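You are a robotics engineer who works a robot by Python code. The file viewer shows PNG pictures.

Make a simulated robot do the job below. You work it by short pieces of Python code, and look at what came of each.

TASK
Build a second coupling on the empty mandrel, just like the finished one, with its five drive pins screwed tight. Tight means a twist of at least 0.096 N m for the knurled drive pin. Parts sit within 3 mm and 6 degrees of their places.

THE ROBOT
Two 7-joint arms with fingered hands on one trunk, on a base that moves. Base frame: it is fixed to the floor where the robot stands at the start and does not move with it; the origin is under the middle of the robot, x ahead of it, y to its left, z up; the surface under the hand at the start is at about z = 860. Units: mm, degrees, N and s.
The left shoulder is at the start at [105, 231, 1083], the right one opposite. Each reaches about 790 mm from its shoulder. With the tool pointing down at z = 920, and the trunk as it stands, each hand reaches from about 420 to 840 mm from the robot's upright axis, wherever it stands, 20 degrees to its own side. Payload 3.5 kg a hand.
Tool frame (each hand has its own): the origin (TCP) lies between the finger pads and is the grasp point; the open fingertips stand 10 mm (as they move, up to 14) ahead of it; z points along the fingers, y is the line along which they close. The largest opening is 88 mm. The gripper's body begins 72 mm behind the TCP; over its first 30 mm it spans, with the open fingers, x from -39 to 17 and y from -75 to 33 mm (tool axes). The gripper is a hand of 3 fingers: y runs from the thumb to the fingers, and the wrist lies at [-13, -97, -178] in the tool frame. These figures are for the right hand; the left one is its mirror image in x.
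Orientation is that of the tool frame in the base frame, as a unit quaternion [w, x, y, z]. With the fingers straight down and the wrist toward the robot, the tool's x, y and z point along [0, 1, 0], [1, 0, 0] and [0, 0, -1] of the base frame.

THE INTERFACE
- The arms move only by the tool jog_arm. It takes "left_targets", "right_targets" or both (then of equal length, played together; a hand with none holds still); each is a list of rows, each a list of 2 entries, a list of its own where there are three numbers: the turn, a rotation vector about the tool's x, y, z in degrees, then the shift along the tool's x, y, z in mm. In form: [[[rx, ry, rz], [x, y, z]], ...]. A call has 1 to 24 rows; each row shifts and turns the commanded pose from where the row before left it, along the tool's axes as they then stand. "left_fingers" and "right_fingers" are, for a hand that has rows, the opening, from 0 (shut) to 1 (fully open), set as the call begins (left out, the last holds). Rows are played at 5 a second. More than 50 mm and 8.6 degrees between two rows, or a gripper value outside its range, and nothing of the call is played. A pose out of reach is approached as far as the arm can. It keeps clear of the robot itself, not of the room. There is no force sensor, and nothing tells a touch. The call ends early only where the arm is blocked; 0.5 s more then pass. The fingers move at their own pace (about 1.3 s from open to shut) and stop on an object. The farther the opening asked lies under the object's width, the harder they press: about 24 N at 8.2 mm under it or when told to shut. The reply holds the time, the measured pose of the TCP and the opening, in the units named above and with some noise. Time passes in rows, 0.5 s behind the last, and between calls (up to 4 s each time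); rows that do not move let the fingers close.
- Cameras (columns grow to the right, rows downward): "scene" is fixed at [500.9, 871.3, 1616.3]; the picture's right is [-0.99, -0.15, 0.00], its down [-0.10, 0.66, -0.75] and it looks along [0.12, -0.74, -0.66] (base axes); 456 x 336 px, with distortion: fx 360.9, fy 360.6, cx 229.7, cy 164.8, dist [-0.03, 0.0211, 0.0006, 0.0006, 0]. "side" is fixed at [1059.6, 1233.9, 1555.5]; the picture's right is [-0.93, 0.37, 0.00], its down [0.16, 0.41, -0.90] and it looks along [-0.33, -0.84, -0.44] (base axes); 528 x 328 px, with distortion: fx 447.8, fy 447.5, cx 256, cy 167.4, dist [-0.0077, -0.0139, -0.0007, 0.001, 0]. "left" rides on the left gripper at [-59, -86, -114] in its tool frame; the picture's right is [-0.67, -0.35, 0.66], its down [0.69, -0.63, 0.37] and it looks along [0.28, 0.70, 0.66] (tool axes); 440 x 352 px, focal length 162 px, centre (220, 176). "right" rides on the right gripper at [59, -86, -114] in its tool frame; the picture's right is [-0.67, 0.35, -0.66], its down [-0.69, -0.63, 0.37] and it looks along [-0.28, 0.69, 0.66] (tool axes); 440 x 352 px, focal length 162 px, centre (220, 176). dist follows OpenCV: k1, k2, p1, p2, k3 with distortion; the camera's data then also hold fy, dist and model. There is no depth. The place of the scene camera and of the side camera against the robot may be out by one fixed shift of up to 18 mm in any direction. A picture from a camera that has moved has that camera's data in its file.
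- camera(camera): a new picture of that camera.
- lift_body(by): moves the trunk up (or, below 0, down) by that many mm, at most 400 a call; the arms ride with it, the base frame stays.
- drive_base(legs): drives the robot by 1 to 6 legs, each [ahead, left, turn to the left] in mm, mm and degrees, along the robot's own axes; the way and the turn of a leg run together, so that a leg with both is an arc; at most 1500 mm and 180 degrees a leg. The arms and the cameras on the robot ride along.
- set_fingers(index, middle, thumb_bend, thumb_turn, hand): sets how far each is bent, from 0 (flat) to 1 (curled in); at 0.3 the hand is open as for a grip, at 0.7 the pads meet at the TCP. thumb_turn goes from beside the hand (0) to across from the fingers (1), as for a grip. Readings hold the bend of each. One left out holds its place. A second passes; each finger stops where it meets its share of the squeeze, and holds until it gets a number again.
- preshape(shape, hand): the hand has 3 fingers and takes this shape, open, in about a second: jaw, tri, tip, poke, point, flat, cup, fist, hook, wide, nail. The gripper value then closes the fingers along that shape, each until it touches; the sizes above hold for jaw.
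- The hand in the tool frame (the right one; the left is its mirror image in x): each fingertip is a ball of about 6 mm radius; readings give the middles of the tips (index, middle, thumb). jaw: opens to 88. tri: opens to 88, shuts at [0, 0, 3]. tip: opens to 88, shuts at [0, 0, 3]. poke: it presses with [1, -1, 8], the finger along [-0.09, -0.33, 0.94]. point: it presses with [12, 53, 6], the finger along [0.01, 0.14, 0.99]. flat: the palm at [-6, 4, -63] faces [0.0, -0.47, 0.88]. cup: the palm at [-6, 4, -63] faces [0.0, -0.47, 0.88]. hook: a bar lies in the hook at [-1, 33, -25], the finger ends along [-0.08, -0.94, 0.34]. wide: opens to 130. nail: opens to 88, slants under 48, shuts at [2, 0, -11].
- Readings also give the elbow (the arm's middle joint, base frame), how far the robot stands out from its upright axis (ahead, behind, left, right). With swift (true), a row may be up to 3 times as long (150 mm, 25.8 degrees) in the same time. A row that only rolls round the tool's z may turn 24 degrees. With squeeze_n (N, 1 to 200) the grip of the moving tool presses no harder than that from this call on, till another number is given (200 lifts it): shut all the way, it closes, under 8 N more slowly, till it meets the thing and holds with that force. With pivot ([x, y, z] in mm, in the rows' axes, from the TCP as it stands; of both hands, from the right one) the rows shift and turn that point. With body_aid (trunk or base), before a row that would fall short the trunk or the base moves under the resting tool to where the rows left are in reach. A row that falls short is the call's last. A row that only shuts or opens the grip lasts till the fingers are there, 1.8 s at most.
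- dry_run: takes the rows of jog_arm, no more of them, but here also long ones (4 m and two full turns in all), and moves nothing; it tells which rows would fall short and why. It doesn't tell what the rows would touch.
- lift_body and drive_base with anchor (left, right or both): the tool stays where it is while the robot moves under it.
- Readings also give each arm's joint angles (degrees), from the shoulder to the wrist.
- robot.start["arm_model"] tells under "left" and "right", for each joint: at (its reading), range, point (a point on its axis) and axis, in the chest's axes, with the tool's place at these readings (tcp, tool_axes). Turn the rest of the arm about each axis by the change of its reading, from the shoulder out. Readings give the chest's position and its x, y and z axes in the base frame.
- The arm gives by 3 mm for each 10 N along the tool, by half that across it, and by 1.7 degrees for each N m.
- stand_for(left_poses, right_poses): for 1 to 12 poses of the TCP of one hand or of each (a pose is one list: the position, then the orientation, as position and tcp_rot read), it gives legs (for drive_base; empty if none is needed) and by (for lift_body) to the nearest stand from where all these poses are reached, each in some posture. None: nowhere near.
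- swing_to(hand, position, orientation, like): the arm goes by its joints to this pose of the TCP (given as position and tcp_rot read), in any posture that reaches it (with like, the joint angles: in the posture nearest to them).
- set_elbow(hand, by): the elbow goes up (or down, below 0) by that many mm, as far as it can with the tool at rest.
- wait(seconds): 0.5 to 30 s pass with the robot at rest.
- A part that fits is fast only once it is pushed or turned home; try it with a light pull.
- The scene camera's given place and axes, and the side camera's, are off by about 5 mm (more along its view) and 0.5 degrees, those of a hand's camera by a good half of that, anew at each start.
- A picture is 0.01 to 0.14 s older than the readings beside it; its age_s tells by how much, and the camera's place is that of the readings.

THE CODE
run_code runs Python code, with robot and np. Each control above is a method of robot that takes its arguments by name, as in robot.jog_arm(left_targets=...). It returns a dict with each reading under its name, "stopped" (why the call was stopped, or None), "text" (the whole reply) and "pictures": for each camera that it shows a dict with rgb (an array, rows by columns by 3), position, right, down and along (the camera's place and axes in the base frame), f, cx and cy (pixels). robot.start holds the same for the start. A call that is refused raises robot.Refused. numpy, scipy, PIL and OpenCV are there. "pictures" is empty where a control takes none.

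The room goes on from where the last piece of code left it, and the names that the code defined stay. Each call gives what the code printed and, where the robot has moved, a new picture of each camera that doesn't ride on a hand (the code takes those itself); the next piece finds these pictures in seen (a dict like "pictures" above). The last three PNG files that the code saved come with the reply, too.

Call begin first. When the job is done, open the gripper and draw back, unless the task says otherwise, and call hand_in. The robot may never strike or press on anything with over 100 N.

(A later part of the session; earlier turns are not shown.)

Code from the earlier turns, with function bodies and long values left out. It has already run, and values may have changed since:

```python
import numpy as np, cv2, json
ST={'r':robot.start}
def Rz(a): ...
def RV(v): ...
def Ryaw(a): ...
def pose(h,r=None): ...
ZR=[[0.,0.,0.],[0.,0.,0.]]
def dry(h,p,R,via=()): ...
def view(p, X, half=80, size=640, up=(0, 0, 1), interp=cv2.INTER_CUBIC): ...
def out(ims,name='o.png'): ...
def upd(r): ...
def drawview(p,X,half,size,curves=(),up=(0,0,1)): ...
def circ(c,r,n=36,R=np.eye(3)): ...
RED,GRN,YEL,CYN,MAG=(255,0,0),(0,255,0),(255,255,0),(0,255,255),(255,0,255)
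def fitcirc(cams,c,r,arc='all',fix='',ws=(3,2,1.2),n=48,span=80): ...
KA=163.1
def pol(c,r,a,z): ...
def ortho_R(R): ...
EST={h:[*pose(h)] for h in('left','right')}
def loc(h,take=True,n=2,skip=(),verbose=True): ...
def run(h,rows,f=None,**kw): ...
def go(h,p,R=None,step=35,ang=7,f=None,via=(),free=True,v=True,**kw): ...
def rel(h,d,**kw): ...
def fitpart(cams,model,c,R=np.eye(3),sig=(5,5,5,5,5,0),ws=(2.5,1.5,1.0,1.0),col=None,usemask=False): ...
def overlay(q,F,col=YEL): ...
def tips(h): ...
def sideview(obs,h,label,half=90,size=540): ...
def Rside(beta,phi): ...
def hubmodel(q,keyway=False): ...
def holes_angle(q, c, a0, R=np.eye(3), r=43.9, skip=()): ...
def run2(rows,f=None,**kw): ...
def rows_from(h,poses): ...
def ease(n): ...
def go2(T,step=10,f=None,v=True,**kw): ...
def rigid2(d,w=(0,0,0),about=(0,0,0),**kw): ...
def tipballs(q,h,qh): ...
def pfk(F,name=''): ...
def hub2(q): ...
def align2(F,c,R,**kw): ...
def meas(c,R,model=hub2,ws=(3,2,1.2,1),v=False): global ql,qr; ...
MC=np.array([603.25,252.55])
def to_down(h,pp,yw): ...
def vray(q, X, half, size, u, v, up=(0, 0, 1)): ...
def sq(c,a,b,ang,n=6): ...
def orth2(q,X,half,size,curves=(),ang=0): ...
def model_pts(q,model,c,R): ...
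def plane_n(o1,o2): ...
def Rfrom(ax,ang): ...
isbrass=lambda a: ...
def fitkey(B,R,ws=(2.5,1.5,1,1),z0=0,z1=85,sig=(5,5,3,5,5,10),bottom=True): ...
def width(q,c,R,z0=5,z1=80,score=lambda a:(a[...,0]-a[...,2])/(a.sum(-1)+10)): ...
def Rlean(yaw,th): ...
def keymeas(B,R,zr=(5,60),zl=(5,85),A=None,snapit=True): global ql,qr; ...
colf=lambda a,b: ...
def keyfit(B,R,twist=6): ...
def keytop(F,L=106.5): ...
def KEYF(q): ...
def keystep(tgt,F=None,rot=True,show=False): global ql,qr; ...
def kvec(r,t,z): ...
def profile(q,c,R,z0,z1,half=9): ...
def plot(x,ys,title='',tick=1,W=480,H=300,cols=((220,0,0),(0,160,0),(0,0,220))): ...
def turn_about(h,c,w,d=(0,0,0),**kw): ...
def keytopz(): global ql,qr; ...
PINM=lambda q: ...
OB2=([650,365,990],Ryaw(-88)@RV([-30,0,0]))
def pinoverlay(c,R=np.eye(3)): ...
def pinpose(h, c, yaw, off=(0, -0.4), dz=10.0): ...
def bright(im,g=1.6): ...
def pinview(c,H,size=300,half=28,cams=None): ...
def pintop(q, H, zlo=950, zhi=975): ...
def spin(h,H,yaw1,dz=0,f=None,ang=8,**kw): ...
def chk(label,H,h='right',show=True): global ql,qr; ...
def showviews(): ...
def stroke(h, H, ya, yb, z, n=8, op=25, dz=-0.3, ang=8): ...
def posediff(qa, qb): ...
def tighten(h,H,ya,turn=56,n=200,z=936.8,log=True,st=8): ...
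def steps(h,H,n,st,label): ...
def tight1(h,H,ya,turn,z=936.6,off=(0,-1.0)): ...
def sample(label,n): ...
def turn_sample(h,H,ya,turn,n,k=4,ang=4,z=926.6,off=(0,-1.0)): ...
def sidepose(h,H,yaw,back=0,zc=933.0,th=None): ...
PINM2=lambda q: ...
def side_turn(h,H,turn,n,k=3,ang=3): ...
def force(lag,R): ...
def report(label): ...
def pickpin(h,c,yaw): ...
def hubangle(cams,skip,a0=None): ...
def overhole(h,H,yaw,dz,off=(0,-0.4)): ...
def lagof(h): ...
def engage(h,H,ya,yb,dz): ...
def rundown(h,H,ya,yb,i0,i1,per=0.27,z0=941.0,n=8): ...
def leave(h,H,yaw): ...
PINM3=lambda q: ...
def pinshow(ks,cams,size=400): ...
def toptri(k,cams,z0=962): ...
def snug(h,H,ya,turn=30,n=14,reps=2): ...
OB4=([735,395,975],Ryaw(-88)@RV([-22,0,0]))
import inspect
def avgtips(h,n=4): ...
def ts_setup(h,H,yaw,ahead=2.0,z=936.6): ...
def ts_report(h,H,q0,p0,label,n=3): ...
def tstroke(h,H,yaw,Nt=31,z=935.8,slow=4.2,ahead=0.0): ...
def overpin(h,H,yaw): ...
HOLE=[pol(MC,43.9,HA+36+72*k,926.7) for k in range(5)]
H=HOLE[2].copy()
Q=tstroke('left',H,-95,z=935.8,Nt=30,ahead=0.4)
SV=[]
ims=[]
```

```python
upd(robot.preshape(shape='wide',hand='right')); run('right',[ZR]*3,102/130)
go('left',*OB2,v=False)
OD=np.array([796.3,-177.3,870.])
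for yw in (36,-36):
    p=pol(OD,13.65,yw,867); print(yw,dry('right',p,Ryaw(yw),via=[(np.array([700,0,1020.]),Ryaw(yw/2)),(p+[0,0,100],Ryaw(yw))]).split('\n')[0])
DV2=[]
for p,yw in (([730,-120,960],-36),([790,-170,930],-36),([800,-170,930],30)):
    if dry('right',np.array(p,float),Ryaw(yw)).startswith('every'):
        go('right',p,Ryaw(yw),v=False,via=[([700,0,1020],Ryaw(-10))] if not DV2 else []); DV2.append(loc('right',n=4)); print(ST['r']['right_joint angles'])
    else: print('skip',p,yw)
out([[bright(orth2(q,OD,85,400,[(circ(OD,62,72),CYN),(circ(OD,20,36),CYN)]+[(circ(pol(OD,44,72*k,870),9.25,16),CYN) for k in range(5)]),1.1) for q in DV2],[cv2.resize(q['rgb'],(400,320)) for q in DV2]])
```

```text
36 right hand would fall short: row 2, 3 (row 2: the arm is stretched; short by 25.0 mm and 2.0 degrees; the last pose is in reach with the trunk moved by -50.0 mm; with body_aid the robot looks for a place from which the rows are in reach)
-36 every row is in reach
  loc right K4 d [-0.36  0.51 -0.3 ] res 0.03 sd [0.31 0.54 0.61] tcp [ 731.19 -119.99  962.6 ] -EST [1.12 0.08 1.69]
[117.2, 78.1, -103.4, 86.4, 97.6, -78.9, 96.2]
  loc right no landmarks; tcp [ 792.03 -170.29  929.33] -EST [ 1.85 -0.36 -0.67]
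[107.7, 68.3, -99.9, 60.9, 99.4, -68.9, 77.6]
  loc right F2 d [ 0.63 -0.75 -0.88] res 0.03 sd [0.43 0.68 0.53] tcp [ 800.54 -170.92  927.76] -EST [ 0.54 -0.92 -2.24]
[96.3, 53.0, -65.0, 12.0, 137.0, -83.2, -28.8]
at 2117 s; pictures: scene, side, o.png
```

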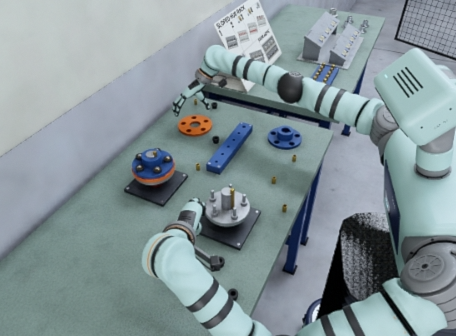

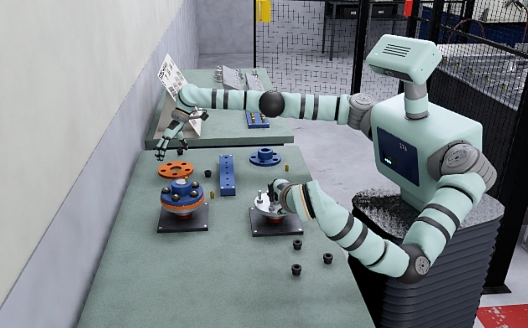

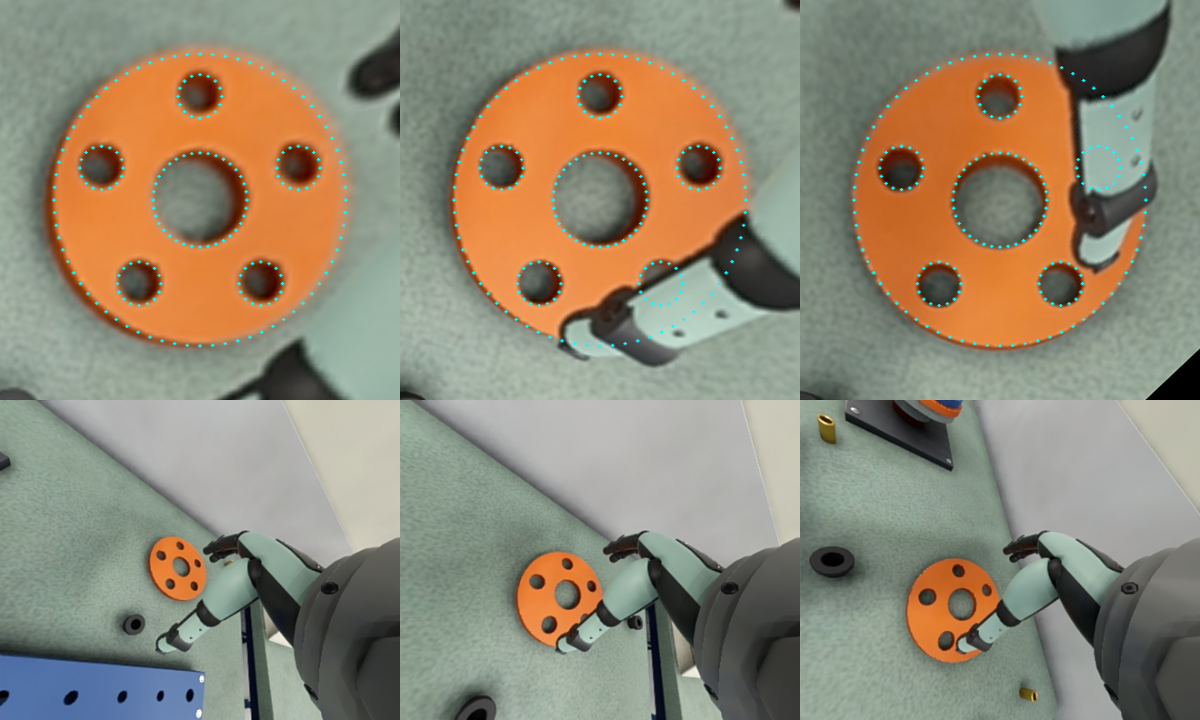

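```python
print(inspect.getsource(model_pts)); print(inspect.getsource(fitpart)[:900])
for q in DV2:
    a=fitcirc([q],OD,62,'far',fix='z',span=100); b=fitcirc([q],OD,20,'near',fix='z',span=170)
    hs=[fitcirc([q],pol(OD,44,72*k,870),9.25,'all',fix='z',n=24)[0] for k in (0,1,2)]
    print(a,b,[(round(np.linalg.norm(x[:2]-b[0][:2]),2),round(np.degrees(np.arctan2(*(x[:2]-b[0][:2])[::-1])),1),round(x[3],2)) for x in hs])
print(fitcirc(DV2,OD,20,'all'))
```

```text
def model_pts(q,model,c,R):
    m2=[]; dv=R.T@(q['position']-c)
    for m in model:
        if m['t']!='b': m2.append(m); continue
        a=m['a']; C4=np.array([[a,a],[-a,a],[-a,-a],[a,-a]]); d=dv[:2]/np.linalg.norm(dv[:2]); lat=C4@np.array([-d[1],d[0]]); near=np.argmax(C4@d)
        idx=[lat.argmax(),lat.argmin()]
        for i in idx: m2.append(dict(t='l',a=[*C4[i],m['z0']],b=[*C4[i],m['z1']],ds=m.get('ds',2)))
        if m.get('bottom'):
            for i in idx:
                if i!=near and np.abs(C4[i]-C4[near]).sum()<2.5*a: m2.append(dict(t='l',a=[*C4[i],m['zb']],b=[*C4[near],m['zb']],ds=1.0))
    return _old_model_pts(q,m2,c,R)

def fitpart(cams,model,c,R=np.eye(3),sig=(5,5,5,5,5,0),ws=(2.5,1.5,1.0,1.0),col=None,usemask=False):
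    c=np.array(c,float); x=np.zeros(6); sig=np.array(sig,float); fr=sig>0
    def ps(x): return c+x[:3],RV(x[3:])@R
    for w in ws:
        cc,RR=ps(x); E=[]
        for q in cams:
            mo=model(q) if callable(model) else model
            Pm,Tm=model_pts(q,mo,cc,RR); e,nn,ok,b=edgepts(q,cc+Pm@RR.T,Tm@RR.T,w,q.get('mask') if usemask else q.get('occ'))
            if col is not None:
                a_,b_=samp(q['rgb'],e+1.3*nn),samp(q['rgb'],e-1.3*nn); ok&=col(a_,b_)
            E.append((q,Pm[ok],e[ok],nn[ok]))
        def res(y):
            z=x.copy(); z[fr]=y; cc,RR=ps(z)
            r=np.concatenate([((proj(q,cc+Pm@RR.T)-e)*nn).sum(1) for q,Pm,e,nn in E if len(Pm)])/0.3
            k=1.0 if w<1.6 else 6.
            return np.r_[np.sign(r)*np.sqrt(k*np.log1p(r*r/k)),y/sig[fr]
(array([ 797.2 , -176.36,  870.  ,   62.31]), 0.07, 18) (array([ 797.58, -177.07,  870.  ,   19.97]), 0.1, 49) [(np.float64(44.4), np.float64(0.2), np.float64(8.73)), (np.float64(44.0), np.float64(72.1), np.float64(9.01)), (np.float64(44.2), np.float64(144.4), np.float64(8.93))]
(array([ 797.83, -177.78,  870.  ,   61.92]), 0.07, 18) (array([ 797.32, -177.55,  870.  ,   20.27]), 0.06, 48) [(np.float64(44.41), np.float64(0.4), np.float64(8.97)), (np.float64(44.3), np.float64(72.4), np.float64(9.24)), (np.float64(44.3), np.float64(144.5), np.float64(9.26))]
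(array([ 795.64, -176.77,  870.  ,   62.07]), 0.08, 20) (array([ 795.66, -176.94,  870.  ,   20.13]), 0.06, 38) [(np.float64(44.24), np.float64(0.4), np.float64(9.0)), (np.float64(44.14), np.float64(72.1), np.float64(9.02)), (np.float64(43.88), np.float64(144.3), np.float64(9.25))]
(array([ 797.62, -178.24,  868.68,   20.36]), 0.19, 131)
at 2117 s; pictures: none, as the robot has not moved
```

```python
def DISC(q):
    m=[dict(t='c',z=0,r=62.0,arc='far',span=100,ds=3),dict(t='c',z=0,r=20.05,arc='near',span=170,ds=2)]
    for k in range(5): m.append(dict(t='c',z=0,r=9.0,arc='near',span=175,ds=2,off=pol((0,0),44.1,72*k,0)[:2]))
    return m
def isor(a): return (a[:,0]>1.35*a[:,1])&(a[:,0]>1.8*a[:,2])&(a[:,0]>90)
colo=lambda a,b: isor(a)|isor(b)
OD=np.array([796.8,-177.3,870.3]); ODA=0.3
def discloc(h,take=True):
    q=loc(h,take=False,verbose=False,n=3); F=fitpart([q],DISC,OD,Rz(ODA),sig=(5,5,4,0,0,3),ws=(3,2,1.2,1),col=colo)
    p=q['tcp']-(F['c']-OD); a=np.degrees(np.arctan2(F['R'][1,0],F['R'][0,0]))
    print('  disc fit',F['c']-OD,round(a,2),F['n'],F['res'],'tcp',p,'-EST',p-EST[h][0])
    if take: EST[h][0]=EST[h][0]+0.8*(p-EST[h][0])
    return q,F
yw=-35.7; PD=pol(OD,13.4,yw,0)
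go('right',PD+[0,0,925],Ryaw(yw),v=False); discloc('right')
go('right',PD+[0,0,890],Ryaw(yw),v=False,step=12); discloc('right')
go('right',PD+[0,0,878],Ryaw(yw),v=False,step=6); q,F=discloc('right'); t=avgtips('right'); print(t, ST['r']['right_gripper_width'])
W=q['tcp']+t@q['R'].T; print('tips rel disc',(W-F['c'])@Rz(yw), ST['r']['right_joint angles'])
Hh=F['c']+F['R']@pol((0,0),44.1,144,0)
out([bright(drawview(q,F['c'],80,500,[overlay(q,F,CYN),(W,RED)]),1.1),bright(drawview(q,Hh,30,500,[overlay(q,F,CYN),(W,RED),(W*[1,1,0]+[0,0,F['c'][2]],GRN)]),1.1)])
```

```text
disc fit [-0.28  0.96  2.04] 0.4 [216] 0.12 tcp [ 805.03 -185.14  923.92] -EST [-2.65 -0.02 -1.08]
  disc fit [-1.35  0.17  2.21] 0.39 [207] 0.12 tcp [ 807.67 -185.01  889.28] -EST [-0.01  0.11 -0.72]
  disc fit [-0.97 -0.24  0.74] 0.31 [196] 0.15 tcp [ 807.7  -185.96  877.78] -EST [ 0.02 -0.84 -0.22]
[[  5.2  55.6  -1.9]
 [ -8.7  56.5  -0.2]
 [  0.6 -56.9  -1.4]] 100.8
tips rel disc [[ 69.54   4.08   9.33]
 [ 70.33  -9.83   7.63]
 [-42.99   0.39   8.93]] [102.4, 62.3, -103.7, 50.7, 100.8, -59.5, 71.5]
at 2124 s; pictures: scene, side, o.png
```

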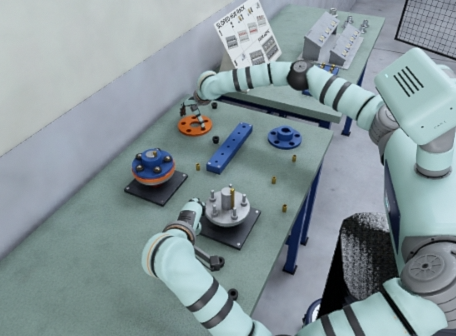

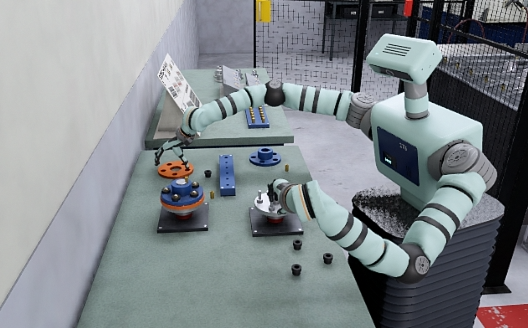

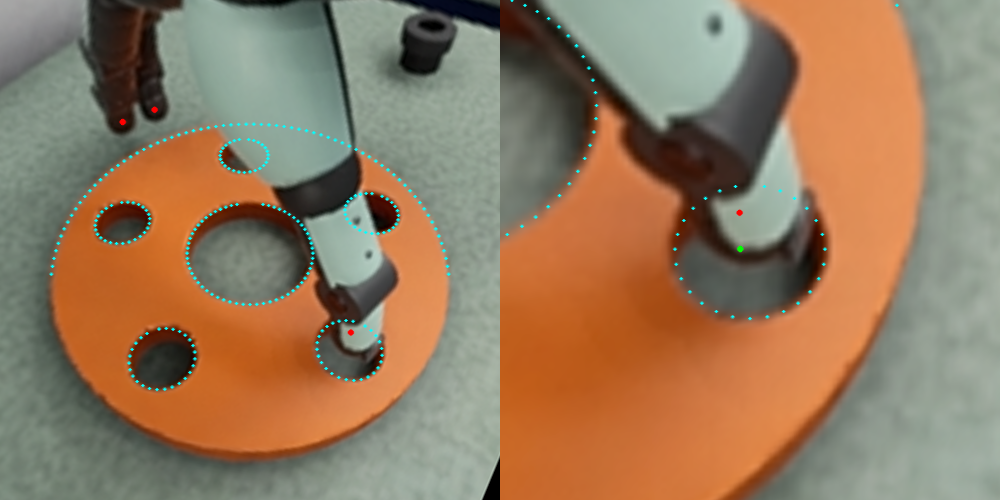

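```python
PD=pol(OD,13.9,yw,0)
go('right',PD+[0,0,871],Ryaw(yw),v=False,step=3); q,F=discloc('right',take=False); print(F['c'])
go('right',PD+[0,0,865.3],Ryaw(yw),v=False,step=3); q,F=discloc('right',take=False); tips('right')
im1=bright(drawview(q,F['c'],80,440,[overlay(q,F,CYN)]),1.1)
run('right',[ZR],0.0,squeeze_n=10); run('right',[ZR]*3,0.0); q,F=discloc('right',take=False); t=avgtips('right'); print(t, ST['r']['right_gripper_width'])
W=q['tcp']+t@q['R'].T; print('tips rel disc',(W-F['c'])@Rz(yw))
out([im1,bright(drawview(q,F['c'],80,440,[overlay(q,F,CYN),(W,RED)]),1.1)])
```

```text
disc fit [-1.42  0.16  1.07] 0.39 [186] 0.18 tcp [ 807.63 -185.27  870.58] -EST [-0.46  0.14 -0.42]
[ 795.38 -177.14  871.37]
  disc fit [-1.63  0.52  1.72] 0.43 [184] 0.17 tcp [ 808.25 -185.26  865.39] -EST [0.16 0.15 0.09]
   right wide 100.8 [0.26, 0.26, 0.05, 0.98] [[5.2, 55.6, -1.9], [-8.7, 56.5, -0.2], [0.6, -56.9, -1.4]]
  disc fit [-2.75  0.88  0.36] -0.05 [188] 0.16 tcp [ 809.12 -186.26  867.67] -EST [ 1.04 -0.85  2.37]
[[  5.5  53.    0.8]
 [ -9.4  50.8   3.4]
 [  0.4 -52.3   0. ]] 89.8
tips rel disc [[ 68.29   4.93  -3.25]
 [ 65.96  -9.95  -5.89]
 [-37.06   0.8   -2.79]]
at 2129 s; pictures: scene, side, o.png
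```

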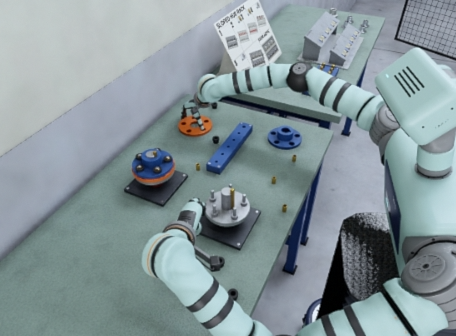

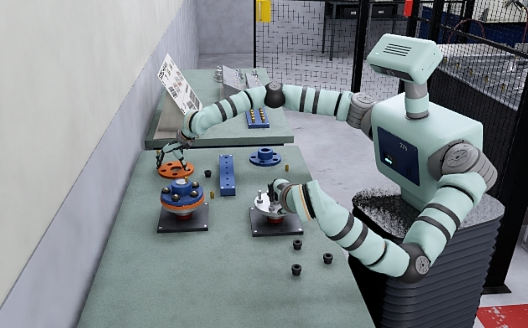

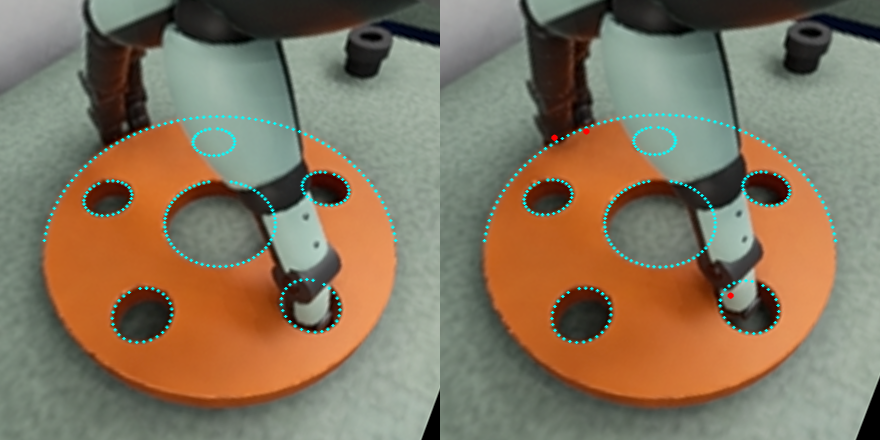

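```python
def discfit(cams,c,R,v=True,ws=(3,2,1.2,1)):
    F=fitpart(cams,DISC,c,R,sig=(5,5,5,5,5,4),ws=ws,col=colo)
    if v: pfk(F,'  disc')
    return F
def inhand(q,F): return q['R'].T@(F['c']-q['tcp']), q['R'].T@F['R']
F=discfit([q],F['c'],F['R']); cH,RH=inhand(q,F); print(cH)
rel('right',[0,0,8],step=2,v=False); rel('right',[0,0,10],step=3,v=False)
for i in range(3):
    q=loc('right',take=False,verbose=False,n=2); F=discfit([q],q['tcp']+q['R']@cH,q['R']@RH); cH,RH=inhand(q,F); print(cH,q['tcp'],ST['r']['right_gripper_width'],ST['r']['right_fingertips'])
    upd(robot.wait(seconds=2))
out([bright(drawview(q,F['c'],80,440,[overlay(q,F,CYN)]),1.1)])
```

```text
disc c [ 794.03 -176.45  870.63] tilt [-0.08 -0.12] ang -0.02 n [187] res 0.15
[ -0.09 -15.23  -2.65]
  disc c [ 794.49 -175.24  884.76] tilt [-2.26  2.83] ang -0.24 n [185] res 0.21
[ -0.1  -16.45  -1.61] [ 807.84 -184.86  883.15] 87.9 [[4.9, 49.9, 1.5], [-8.6, 50.7, 2.3], [1.2, -54.1, -0.6]]
  disc c [ 795.27 -175.7   884.08] tilt [-2.57  2.9 ] ang -0.07 n [185] res 0.19
[  0.05 -15.46  -1.45] [ 807.72 -184.86  882.62] 82.8 [[6.0, 50.9, 1.5], [-8.6, 50.7, 2.3], [0.3, -52.9, -0.5]]
  disc c [ 795.2  -175.64  884.05] tilt [-2.1   2.64] ang -0.68 n [186] res 0.2
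[  0.06 -15.56  -1.42] [ 807.72 -184.86  882.62] 82.8 [[4.3, 50.7, 1.9], [-8.6, 50.7, 2.3], [0.3, -52.9, -0.5]]
at 2137 s; pictures: scene, side, o.png
```

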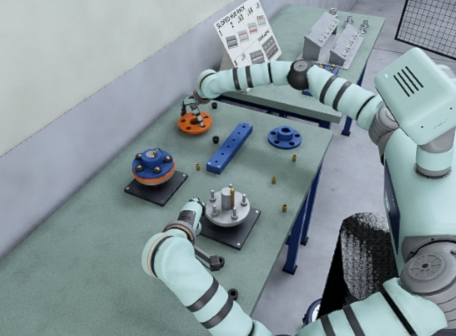

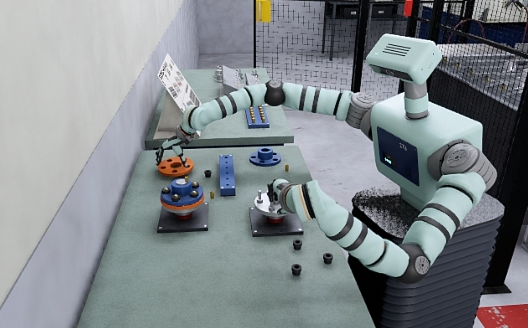

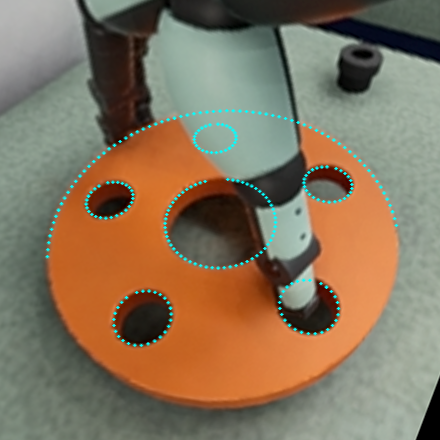

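```python
rel('right',[0,0,-12],step=3,v=False); rel('right',[0,0,-4],step=1.5,v=False)
run('right',[ZR]*4,101/130); q=loc('right',take=False,verbose=False,n=3); F=discfit([q],OD,Rz(0)); tips('right')
rel('right',[0,0,3],v=False)
q,F=discloc('right'); 
ODA=float(np.degrees(np.arctan2(F['R'][1,0],F['R'][0,0]))); yw=ODA-36
# tilt: thumb side down 1.3 deg, index side down 6 deg
Rg=Ryaw(yw)@RV([-1.3,0,0])@RV([0,-6,0])
tt=np.array([[5.2,53,0.8],[-9,51,2.6],[0.4,-52.3,-0.3]]); print((tt@Rg.T)[:,2])
PD=pol(OD,14.3,yw,0)
go('right',PD+[0,0,869],Rg,v=False,step=3); q,F=discloc('right'); tips('right')
go('right',PD+[0,0,864.2],Rg,v=False,step=2); q,F=discloc('right',take=False); t=np.array(ST['r']['right_fingertips']); print('tips rel disc',(q['tcp']+t@q['R'].T-F['c'])@Rz(yw))
out([bright(drawview(q,F['c'],80,440,[overlay(q,F,CYN)]),1.1)])
```

```text
disc c [ 794.72 -176.12  871.36] tilt [-0.24 -0.26] ang -0.29 n [187] res 0.16
   right wide 102.3 [0.26, 0.26, 0.01, 1.0] [[5.1, 56.5, -1.8], [-9.3, 56.7, -0.4], [-0.3, -57.4, -3.6]]
  disc fit [-2.68  0.88  0.84] -0.25 [192] 0.18 tcp [ 808.87 -186.57  870.59] -EST [ 0.78 -1.16  0.29]
[-0.14 -0.49 -0.93]
  disc fit [-3.4   0.87  2.3 ] -0.2 [186] 0.16 tcp [ 809.12 -185.33  869.43] -EST [0.78 0.43 0.43]
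   right wide 102.3 [0.26, 0.26, 0.01, 1.0] [[5.1, 56.5, -1.8], [-9.3, 56.7, -0.4], [-0.3, -57.4, -3.6]]
  disc fit [-2.14  0.49  0.54] -0.36 [185] 0.17 tcp [ 808.09 -185.83  863.83] -EST [-0.24 -0.07 -0.37]
tips rel disc [[ 70.67   4.38  -4.06]
 [ 70.69 -10.09  -3.92]
 [-43.31   0.58  -4.03]]
at 2144 s; pictures: scene, side, o.png
```

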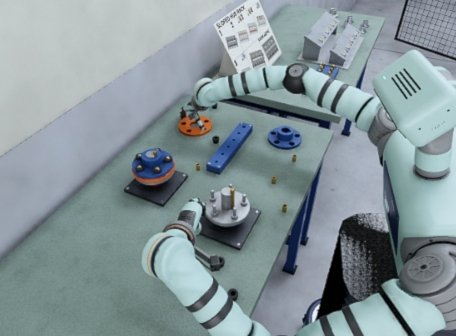

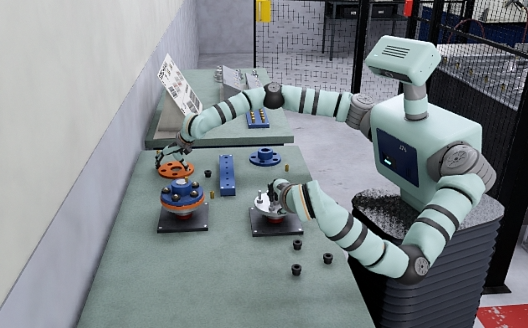

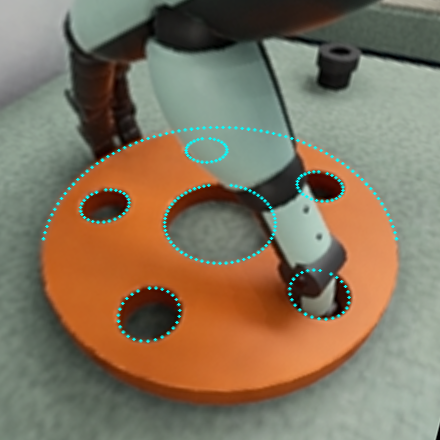

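```python
run('right',[ZR],0.0,squeeze_n=11); run('right',[ZR]*3,0.0)
def held(cams=None,v=True):
    global cH,RH,q,F
    q=loc('right',take=False,verbose=False,n=2); F=discfit([q]+(cams or []),q['tcp']+q['R']@cH,q['R']@RH,v=v); cH,RH=inhand(q,F)
    t=np.array(ST['r']['right_fingertips']); print('   cH',cH,'tips under top',((q['tcp']+t@q['R'].T-F['c'])@F['R'])[:,2].round(1),ST['r']['right_gripper_width'])
q,F=discloc('right',take=False); cH,RH=inhand(q,F); held()
rel('right',[0,0,8],step=2,v=False); held(); rel('right',[0,0,10],step=3,v=False)
for i in range(2):
    held(); upd(robot.wait(seconds=4))
held()
out([bright(drawview(q,F['c'],80,440,[overlay(q,F,CYN)]),1.1)])
```

```text
disc fit [-1.79  1.76  1.34] -0.87 [187] 0.19 tcp [ 807.88 -185.64  865.73] -EST [-0.45  0.11  1.53]
  disc c [ 794.91 -175.4   871.83] tilt [ 0.32 -0.04] ang -0.73 n [187] res 0.19
   cH [ -0.47 -13.95  -5.  ] tips under top [-4.3 -4.8 -5.4] 93.0
  disc c [ 794.22 -176.22  875.8 ] tilt [-0.91 -0.26] ang -1.74 n [187] res 0.18
   cH [  0.49 -13.97  -3.72] tips under top [-3.9 -3.6 -4. ] 92.1
  disc c [ 796.17 -176.54  885.64] tilt [ 0.91 -1.67] ang -1.05 n [190] res 0.18
   cH [ -0.34 -14.05  -3.  ] tips under top [-4.1 -4.5 -3.2] 90.5
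  disc c [ 796.31 -175.89  885.33] tilt [ 0.46 -1.19] ang -1.54 n [187] res 0.18
   cH [  0.31 -14.31  -2.94] tips under top [-3.8 -4.4 -3.4] 90.4
  disc c [ 795.56 -175.43  884.66] tilt [ 0.12 -1.46] ang -1.73 n [188] res 0.19
   cH [  0.3  -15.2   -2.28] tips under top [-4.1 -4.5 -2.2] 90.2
at 2156 s; pictures: scene, side, o.png
```

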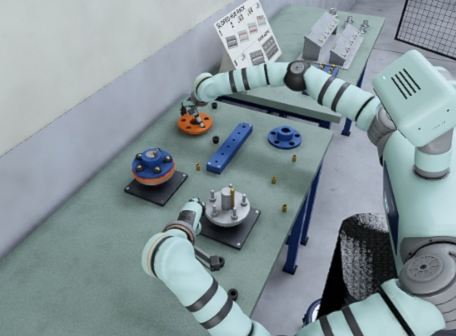

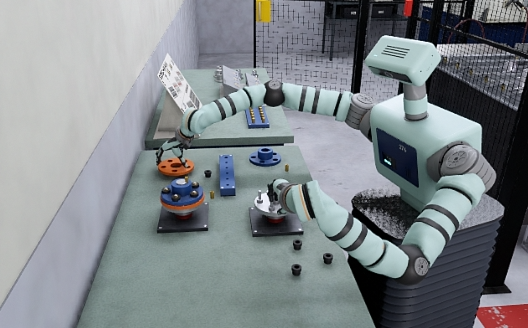

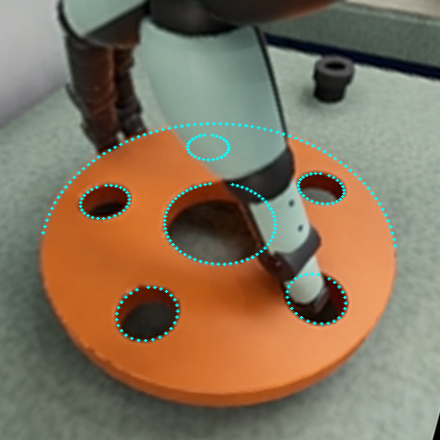

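```python
q_a=q
for i in range(3):
    upd(robot.wait(seconds=5)); held()
d=np.abs(q['rgb'].astype(int)-q_a['rgb'].astype(int)).mean(2)
HA=160.7
yend=HA+36-180
print(yend, dry('right',pol(MC,14.5,yend,1015),Ryaw(yend)@RV([-1.3,0,0])@RV([0,-6,0]),via=[(EST['right'][0]+[-20,10,60],None or EST['right'][1]),(np.array([700,20,1000.]),Ryaw(-10)@RV([0,-6,0]))]).split('\n')[0])
out([bright(drawview(q_,F['c'],80,440,[]),1.1) for q_ in (q_a,q)]+[cv2.resize(np.clip(d*6,0,255).astype(np.uint8)[...,None].repeat(3,2),(550,440))])
```

```text
disc c [ 795.54 -175.48  884.86] tilt [ 0.13 -1.27] ang -1.66 n [187] res 0.22
   cH [  0.23 -15.19  -2.48] tips under top [-4.2 -4.6 -2.5] 90.7
  disc c [ 795.27 -175.69  884.79] tilt [-0.77 -0.58] ang -1.2 n [188] res 0.18
   cH [ -0.1  -15.28  -2.38] tips under top [-4.  -4.7 -2.3] 89.7
  disc c [ 795.56 -175.57  884.62] tilt [-0.8  -0.49] ang -1.58 n [188] res 0.2
   cH [  0.19 -15.12  -2.23] tips under top [-3.7 -4.5 -2.5] 90.0
16.69999999999999 every row is in reach
at 2171 s; pictures: scene, side, o.png
```

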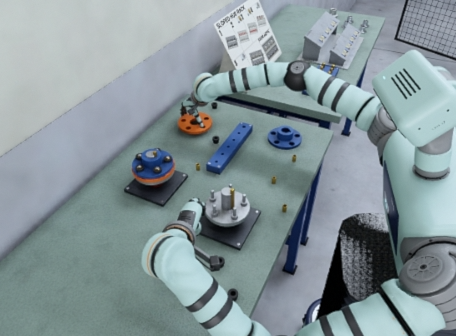

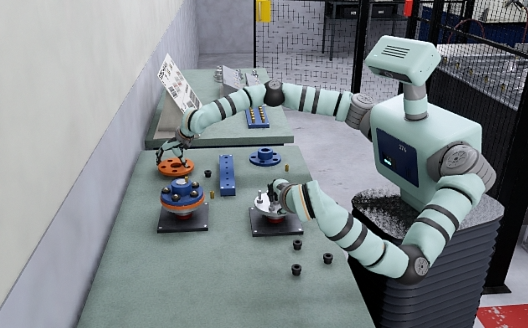

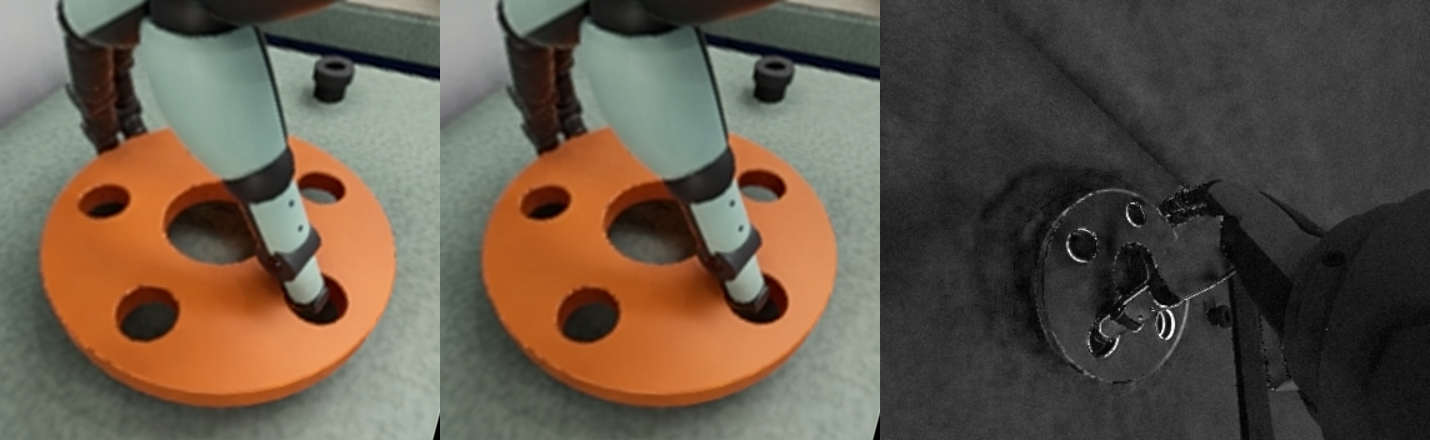

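```python
def handfor(c,Rp,cH,RH):
    R=ortho_R(Rp@RH.T); return np.array(c,float)-R@cH,R
DA=HA+36-144   # disc angle that puts its holes on the pins
go('right',*handfor([770,-150,935],Rz(0),cH,RH),step=12,v=False); held()
go('right',*handfor([660,60,1000],Rz(DA*0.6),cH,RH),step=18,ang=3,v=False); held()
go('right',*handfor(np.r_[MC,1022],Rz(DA),cH,RH),step=15,ang=3,v=False); qr=loc('right',n=3); ql=loc('left',n=3); held([ql])
print(ST['r']['right_joint angles'])
out([[bright(drawview(q_,np.r_[MC,985],90,480,[overlay(q_,F,CYN)]),1.1) for q_ in (q,ql)]])
```

```text
disc c [ 767.95 -148.18  935.49] tilt [-0.86 -0.14] ang -0.85 n [183] res 0.25
   cH [  0.   -15.18  -1.39] tips under top [-3.5 -4.4 -1. ] 89.9
  disc c [ 656.82   62.88 1000.  ] tilt [0.48 0.15] ang 32.02 n [191] res 0.27
   cH [  0.88 -15.55  -1.7 ] tips under top [-3.5 -4.6 -1.2] 89.9
  loc right M3 M4 K1 K2 d [-1.11 -0.35 -1.25] res 0.1 sd [0.2  0.22 0.31] tcp [ 618.82  255.92 1020.38] -EST [ 0.48 -0.3  -0.27]
  loc left M1 M3 M4 K2 d [-0.38  0.74 -0.49] res 0.12 sd [0.22 0.34 0.35] tcp [649.97 365.02 989.75] -EST [-0.2   0.02 -0.  ]
  disc c [ 603.77  251.92 1021.4 ] tilt [1.42 0.05] ang 52.65 n [182, 180] res 0.27
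   cH [  0.57 -15.57  -0.95] tips under top [-3.  -4.2 -0.1] 89.9
[135.5, 49.5, -96.4, 104.9, 107.3, -77.5, 90.6]
at 2180 s; pictures: scene, side, o.png
```

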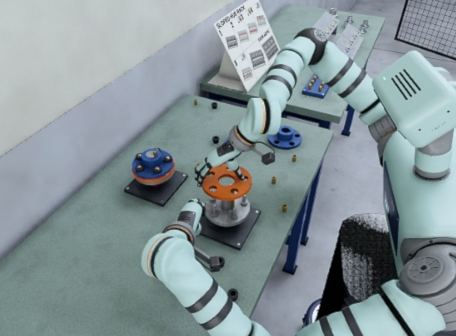

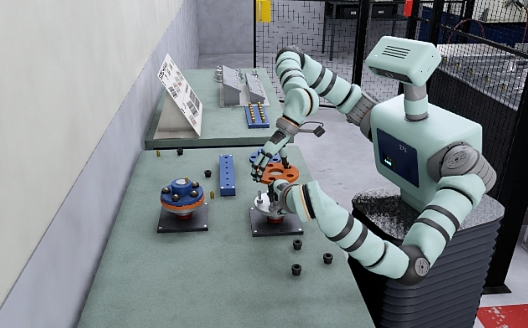

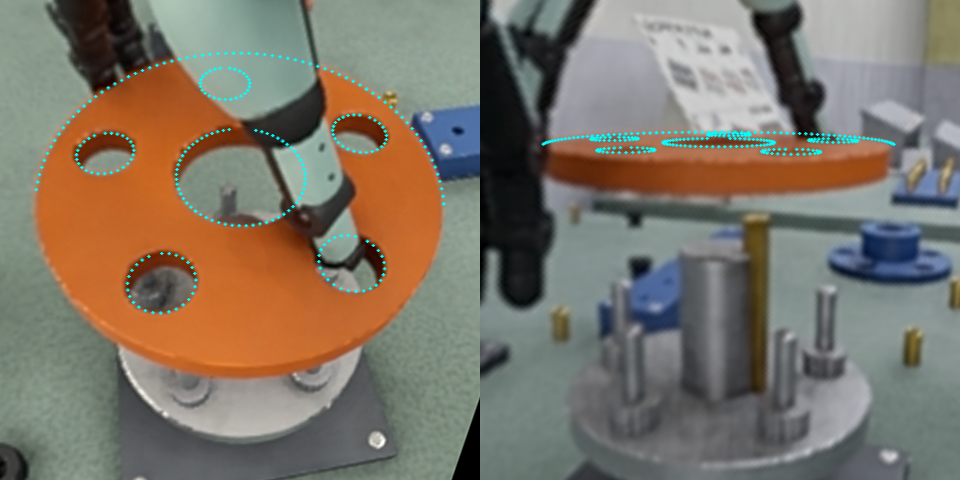

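```python
cK=pol(MC,2.2,KA,0)
go('right',*handfor(cK+[0,0,1007],Rz(DA),cH,RH),step=10,v=False)
go('right',*handfor(cK+[0,0,988],Rz(DA),cH,RH),step=6,v=False,free=False); qr=loc('right',take=False); ql=loc('left',n=2,verbose=False); held([ql])
out([[bright(drawview(q_,np.r_[MC,975],90,480,[overlay(q_,F,CYN)]),1.1) for q_ in (q,ql)]])
```

```text
loc right M3 M4 K1 K2 d [-0.62  0.05 -1.22] res 0.16 sd [0.17 0.18 0.28] tcp [616.19 256.42 986.57] -EST [-0.01 -0.75 -0.32]
  disc c [601.5  252.19 987.24] tilt [-0.1  -0.61] ang 52.77 n [186, 227] res 0.27
   cH [  0.28 -15.3   -0.5 ] tips under top [-3.1 -4.4  0.6] 89.9
at 2182 s; pictures: scene, side, o.png
```

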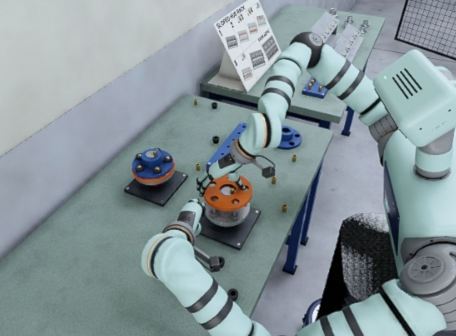

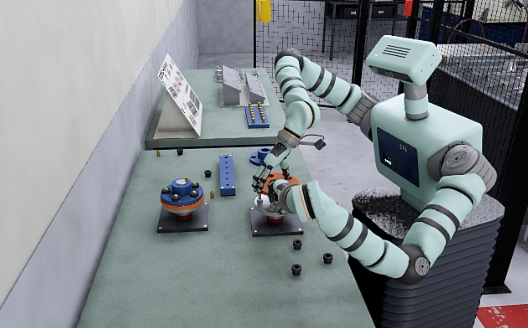

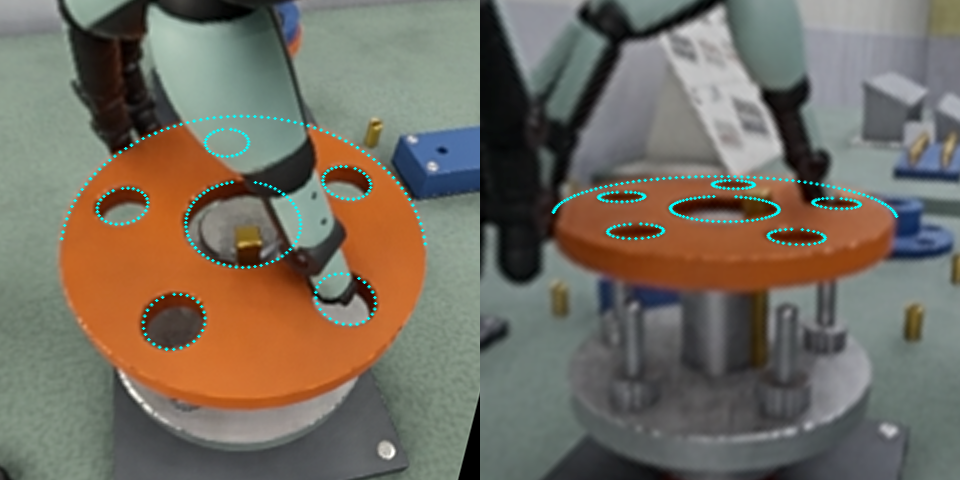

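```python
loc('right',verbose=False)
go('right',*handfor(pol(MC,0.6,KA,970.5),Rz(DA),cH,RH),step=5,v=False,free=False); qr=loc('right',take=False); held([ql:=loc('left',n=2,verbose=False)])
ims=[[bright(drawview(q_,np.r_[MC,960],90,480,[overlay(q_,F,CYN)]),1.1) for q_ in (q,ql)]]
e=np.r_[pol(MC,0.2,KA,0)[:2]-F['c'][:2],0]; print(e)
if np.linalg.norm(e)>0.7 and np.linalg.norm(e)<3: rel('right',e,v=False,free=False); held([loc('left',n=2,verbose=False)])
run('right',[ZR]*4,101/130); tips('right')
rel('right',[0,0,30],step=8,v=False)
qr=loc('right',n=3); ql=loc('left',n=3)
ims.append([bright(drawview(q_,np.r_[MC,945],90,480,[]),1.1) for q_ in (qr,ql)]); out(ims)
```

```text
loc right M3 M4 K1 K2 d [0.67 1.05 0.39] res 0.15 sd [0.15 0.16 0.27] tcp [617.66 256.77 969.59] -EST [ 0.29 -0.17 -0.09]
  disc c [602.73 252.93 970.85] tilt [0.33 0.27] ang 52.77 n [177, 180] res 0.24
   cH [  0.66 -15.42  -0.98] tips under top [-3.5 -4.6  0.1] 89.9
[ 0.33 -0.32  0.  ]
   right wide 98.4 [0.25, 0.26, 0.04, 0.98] [[5.0, 54.8, 0.1], [-9.6, 58.3, -0.8], [-0.5, -57.8, -1.9]]
  loc right M3 M4 K1 K2 d [ 0.45  0.55 -0.57] res 0.17 sd [0.19 0.2  0.3 ] tcp [617.16 257.55 999.13] -EST [-0.2   0.61 -0.55]
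  loc left M1 M3 M4 d [-0.22  0.71 -0.44] res 0.1 sd [0.23 0.36 0.35] tcp [649.93 365.   989.81] -EST [-0.29  0.22  0.3 ]
at 2186 s; pictures: scene, side, o.png
```

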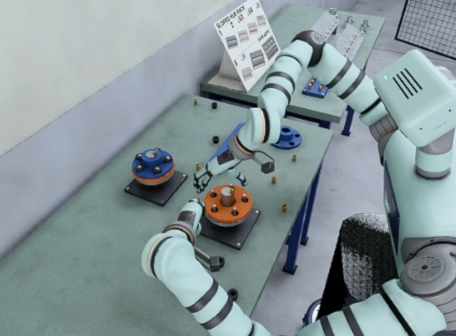

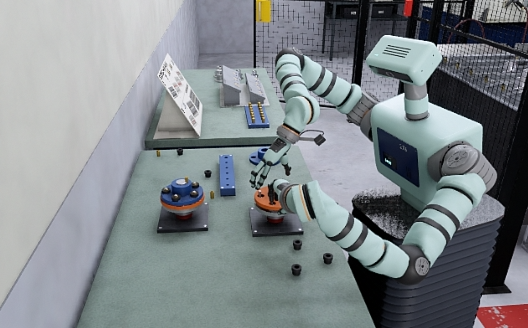

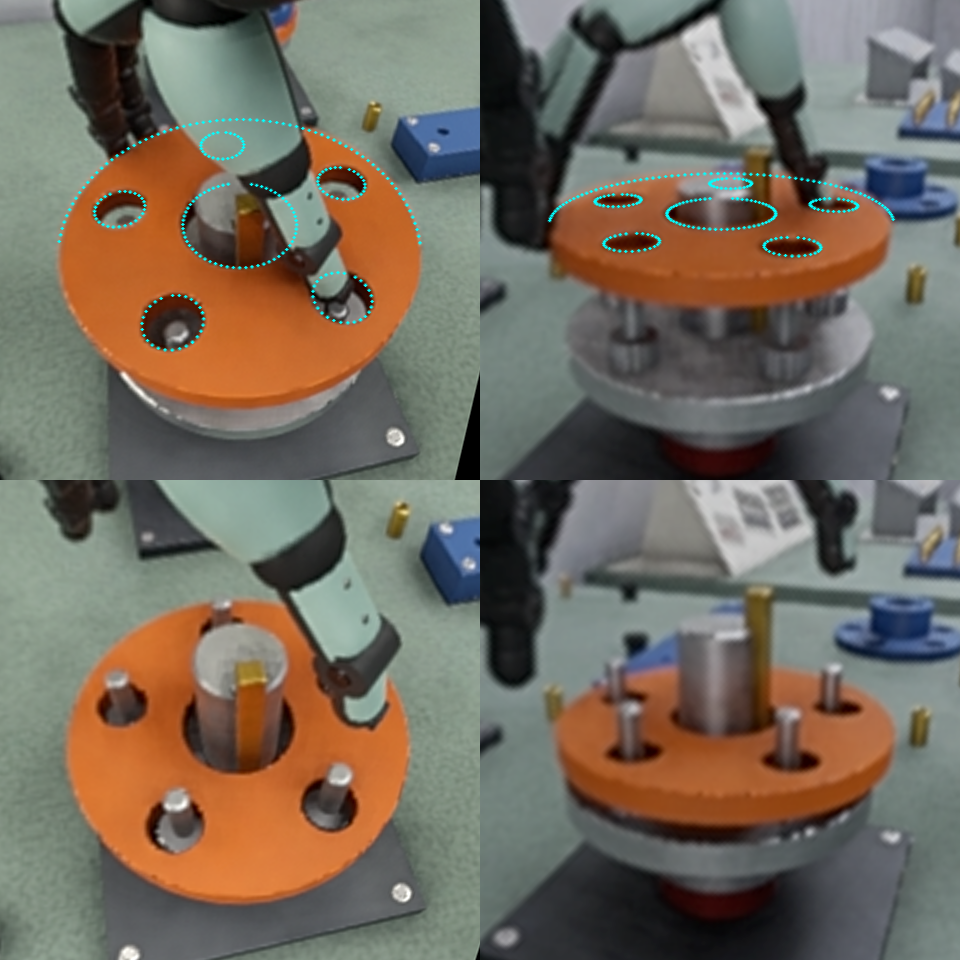

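```python
go('right',[600,150,1005],Ryaw(45),via=[([617,230,1020],None)],f=0.25,v=False); qr2=loc('right',n=4)
F=discfit([qr,ql,qr2],np.r_[MC,946],Rz(DA),ws=(4,3,2,1.2,1))
PINS5=lambda q:[dict(t='s',z0=-12,z1=-2,r=3.72,off=pol((0,0),43.9,36+72*k,0)[:2],ds=1.5) for k in range(5)]
for k in range(5):
    X,e=toptri(k,[qr,ql,qr2]); d=X[:2]-MC; Hk=F['c']+F['R']@pol((0,0),44.1,144+72*k,0); print(k,X,np.round(e,1),round(np.linalg.norm(d),2),round((np.degrees(np.arctan2(d[1],d[0]))-36-72*k)%360,1),'pin-hole',(X-Hk)[:2].round(2))
out([[bright(drawview(q_,np.r_[MC,945],80,440,[overlay(q_,F,CYN)]),1.1) for q_ in (qr,ql,qr2)]])
```

```text
loc right M2 M3 K1 K2 d [ 0.99  0.69 -0.85] res 0.1 sd [0.22 0.23 0.29] tcp [ 598.89  150.23 1005.28] -EST [-0.23  0.05 -0.07]
  disc c [600.79 254.81 947.24] tilt [0.29 0.2 ] ang 50.83 n [182, 183, 213] res 0.25
0 [560.69 239.97 962.45] [0.1 0.1 0.2] 44.38 160.5 pin-hole [ 2.53 -3.55]
1 [605.69 211.39 960.7 ] [1.7 3.1 2.5] 41.24 165.4 pin-hole [7.33 0.61]
2 [644.79 237.37 962.92] [0.5 0.5 0.7] 44.22 159.9 pin-hole [ 2.87 -1.52]
3 [629.13 287.67 962.23] [0.3 0.4 0.7] 43.63 161.6 pin-hole [ 0.49 -1.33]
4 [577.88 288.82 962.46] [0.1 0.4 0.5] 44.27 161.0 pin-hole [ 1.   -3.04]
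at 2188 s; pictures: scene, side, o.png
```

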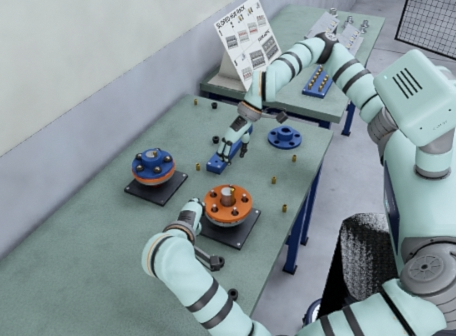

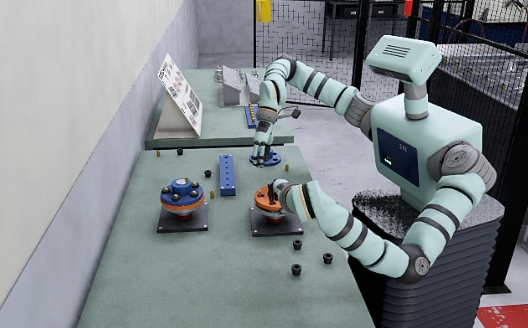

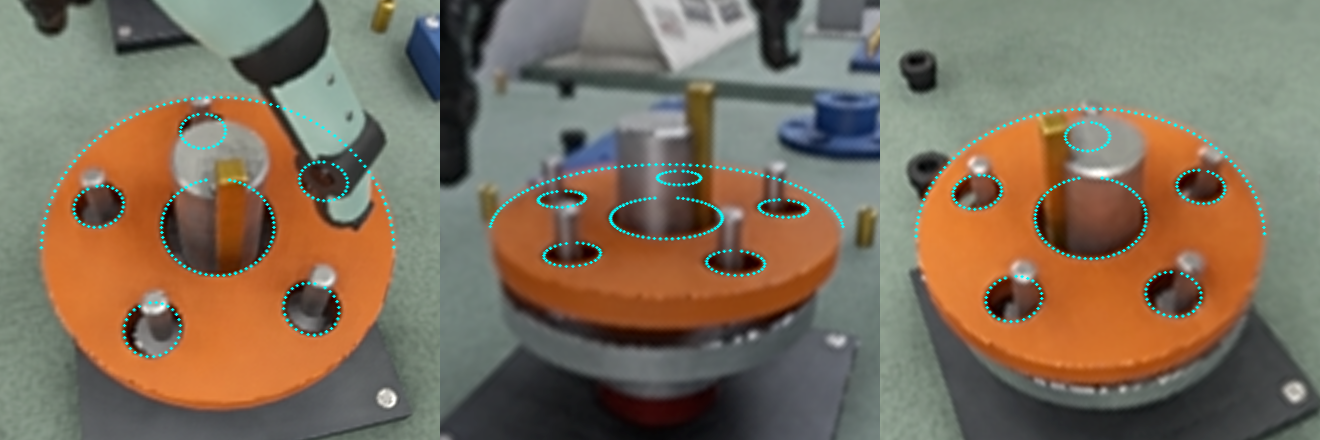

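```python
FD=F; a_d=np.degrees(np.arctan2(F['R'][1,0],F['R'][0,0]))
g1=a_d+144+36; pt=pol(F['c'],49.5,g1,0); pf_=pol(F['c'],49.5,g1+144,0); yw=np.degrees(np.arctan2(*(pf_-pt)[1::-1])); pc=(pt+pf_)/2; print(yw,pc,np.linalg.norm(pf_-pt))
upd(robot.preshape(shape='jaw',hand='right')); run('right',[ZR]*2,82/88)
Rp=Ryaw(yw)@RV([-0.8,0,0])@RV([0,-3,0])
go('right',pc+[0,0,1015],Rp,v=False); loc('right',verbose=False)
go('right',pc+[0,0,972],Rp,v=False,step=12); loc('right',verbose=False)
go('right',pc+[0,0,958],Rp,v=False,step=6); qr=loc('right',n=3); ql=loc('left',n=2,verbose=False)
t=np.array(ST['r']['right_fingertips']); W=qr['tcp']+t@qr['R'].T; print(W)
F=discfit([qr,ql],FD['c'],FD['R'])
out([[bright(drawview(q_,np.r_[MC,950],80,480,[overlay(q_,F,CYN),(W,RED)]),1.1) for q_ in (qr,ql)]])
```

```text
32.83429485040881 [609.08 241.96   0.  ] 94.15459511322017
  loc right M3 M4 F2 K1 K2 d [ 1.17 -0.25 -0.92] res 0.16 sd [0.13 0.15 0.23] tcp [608.73 242.08 958.47] -EST [-0.35  0.12  0.47]
[[645.44 270.87 956.21]
 [653.   260.   956.19]
 [569.22 217.61 956.23]]
  disc c [600.67 254.61 946.91] tilt [ 0.43 -0.22] ang 50.81 n [161, 154] res 0.26
at 2193 s; pictures: scene, side, o.png
```

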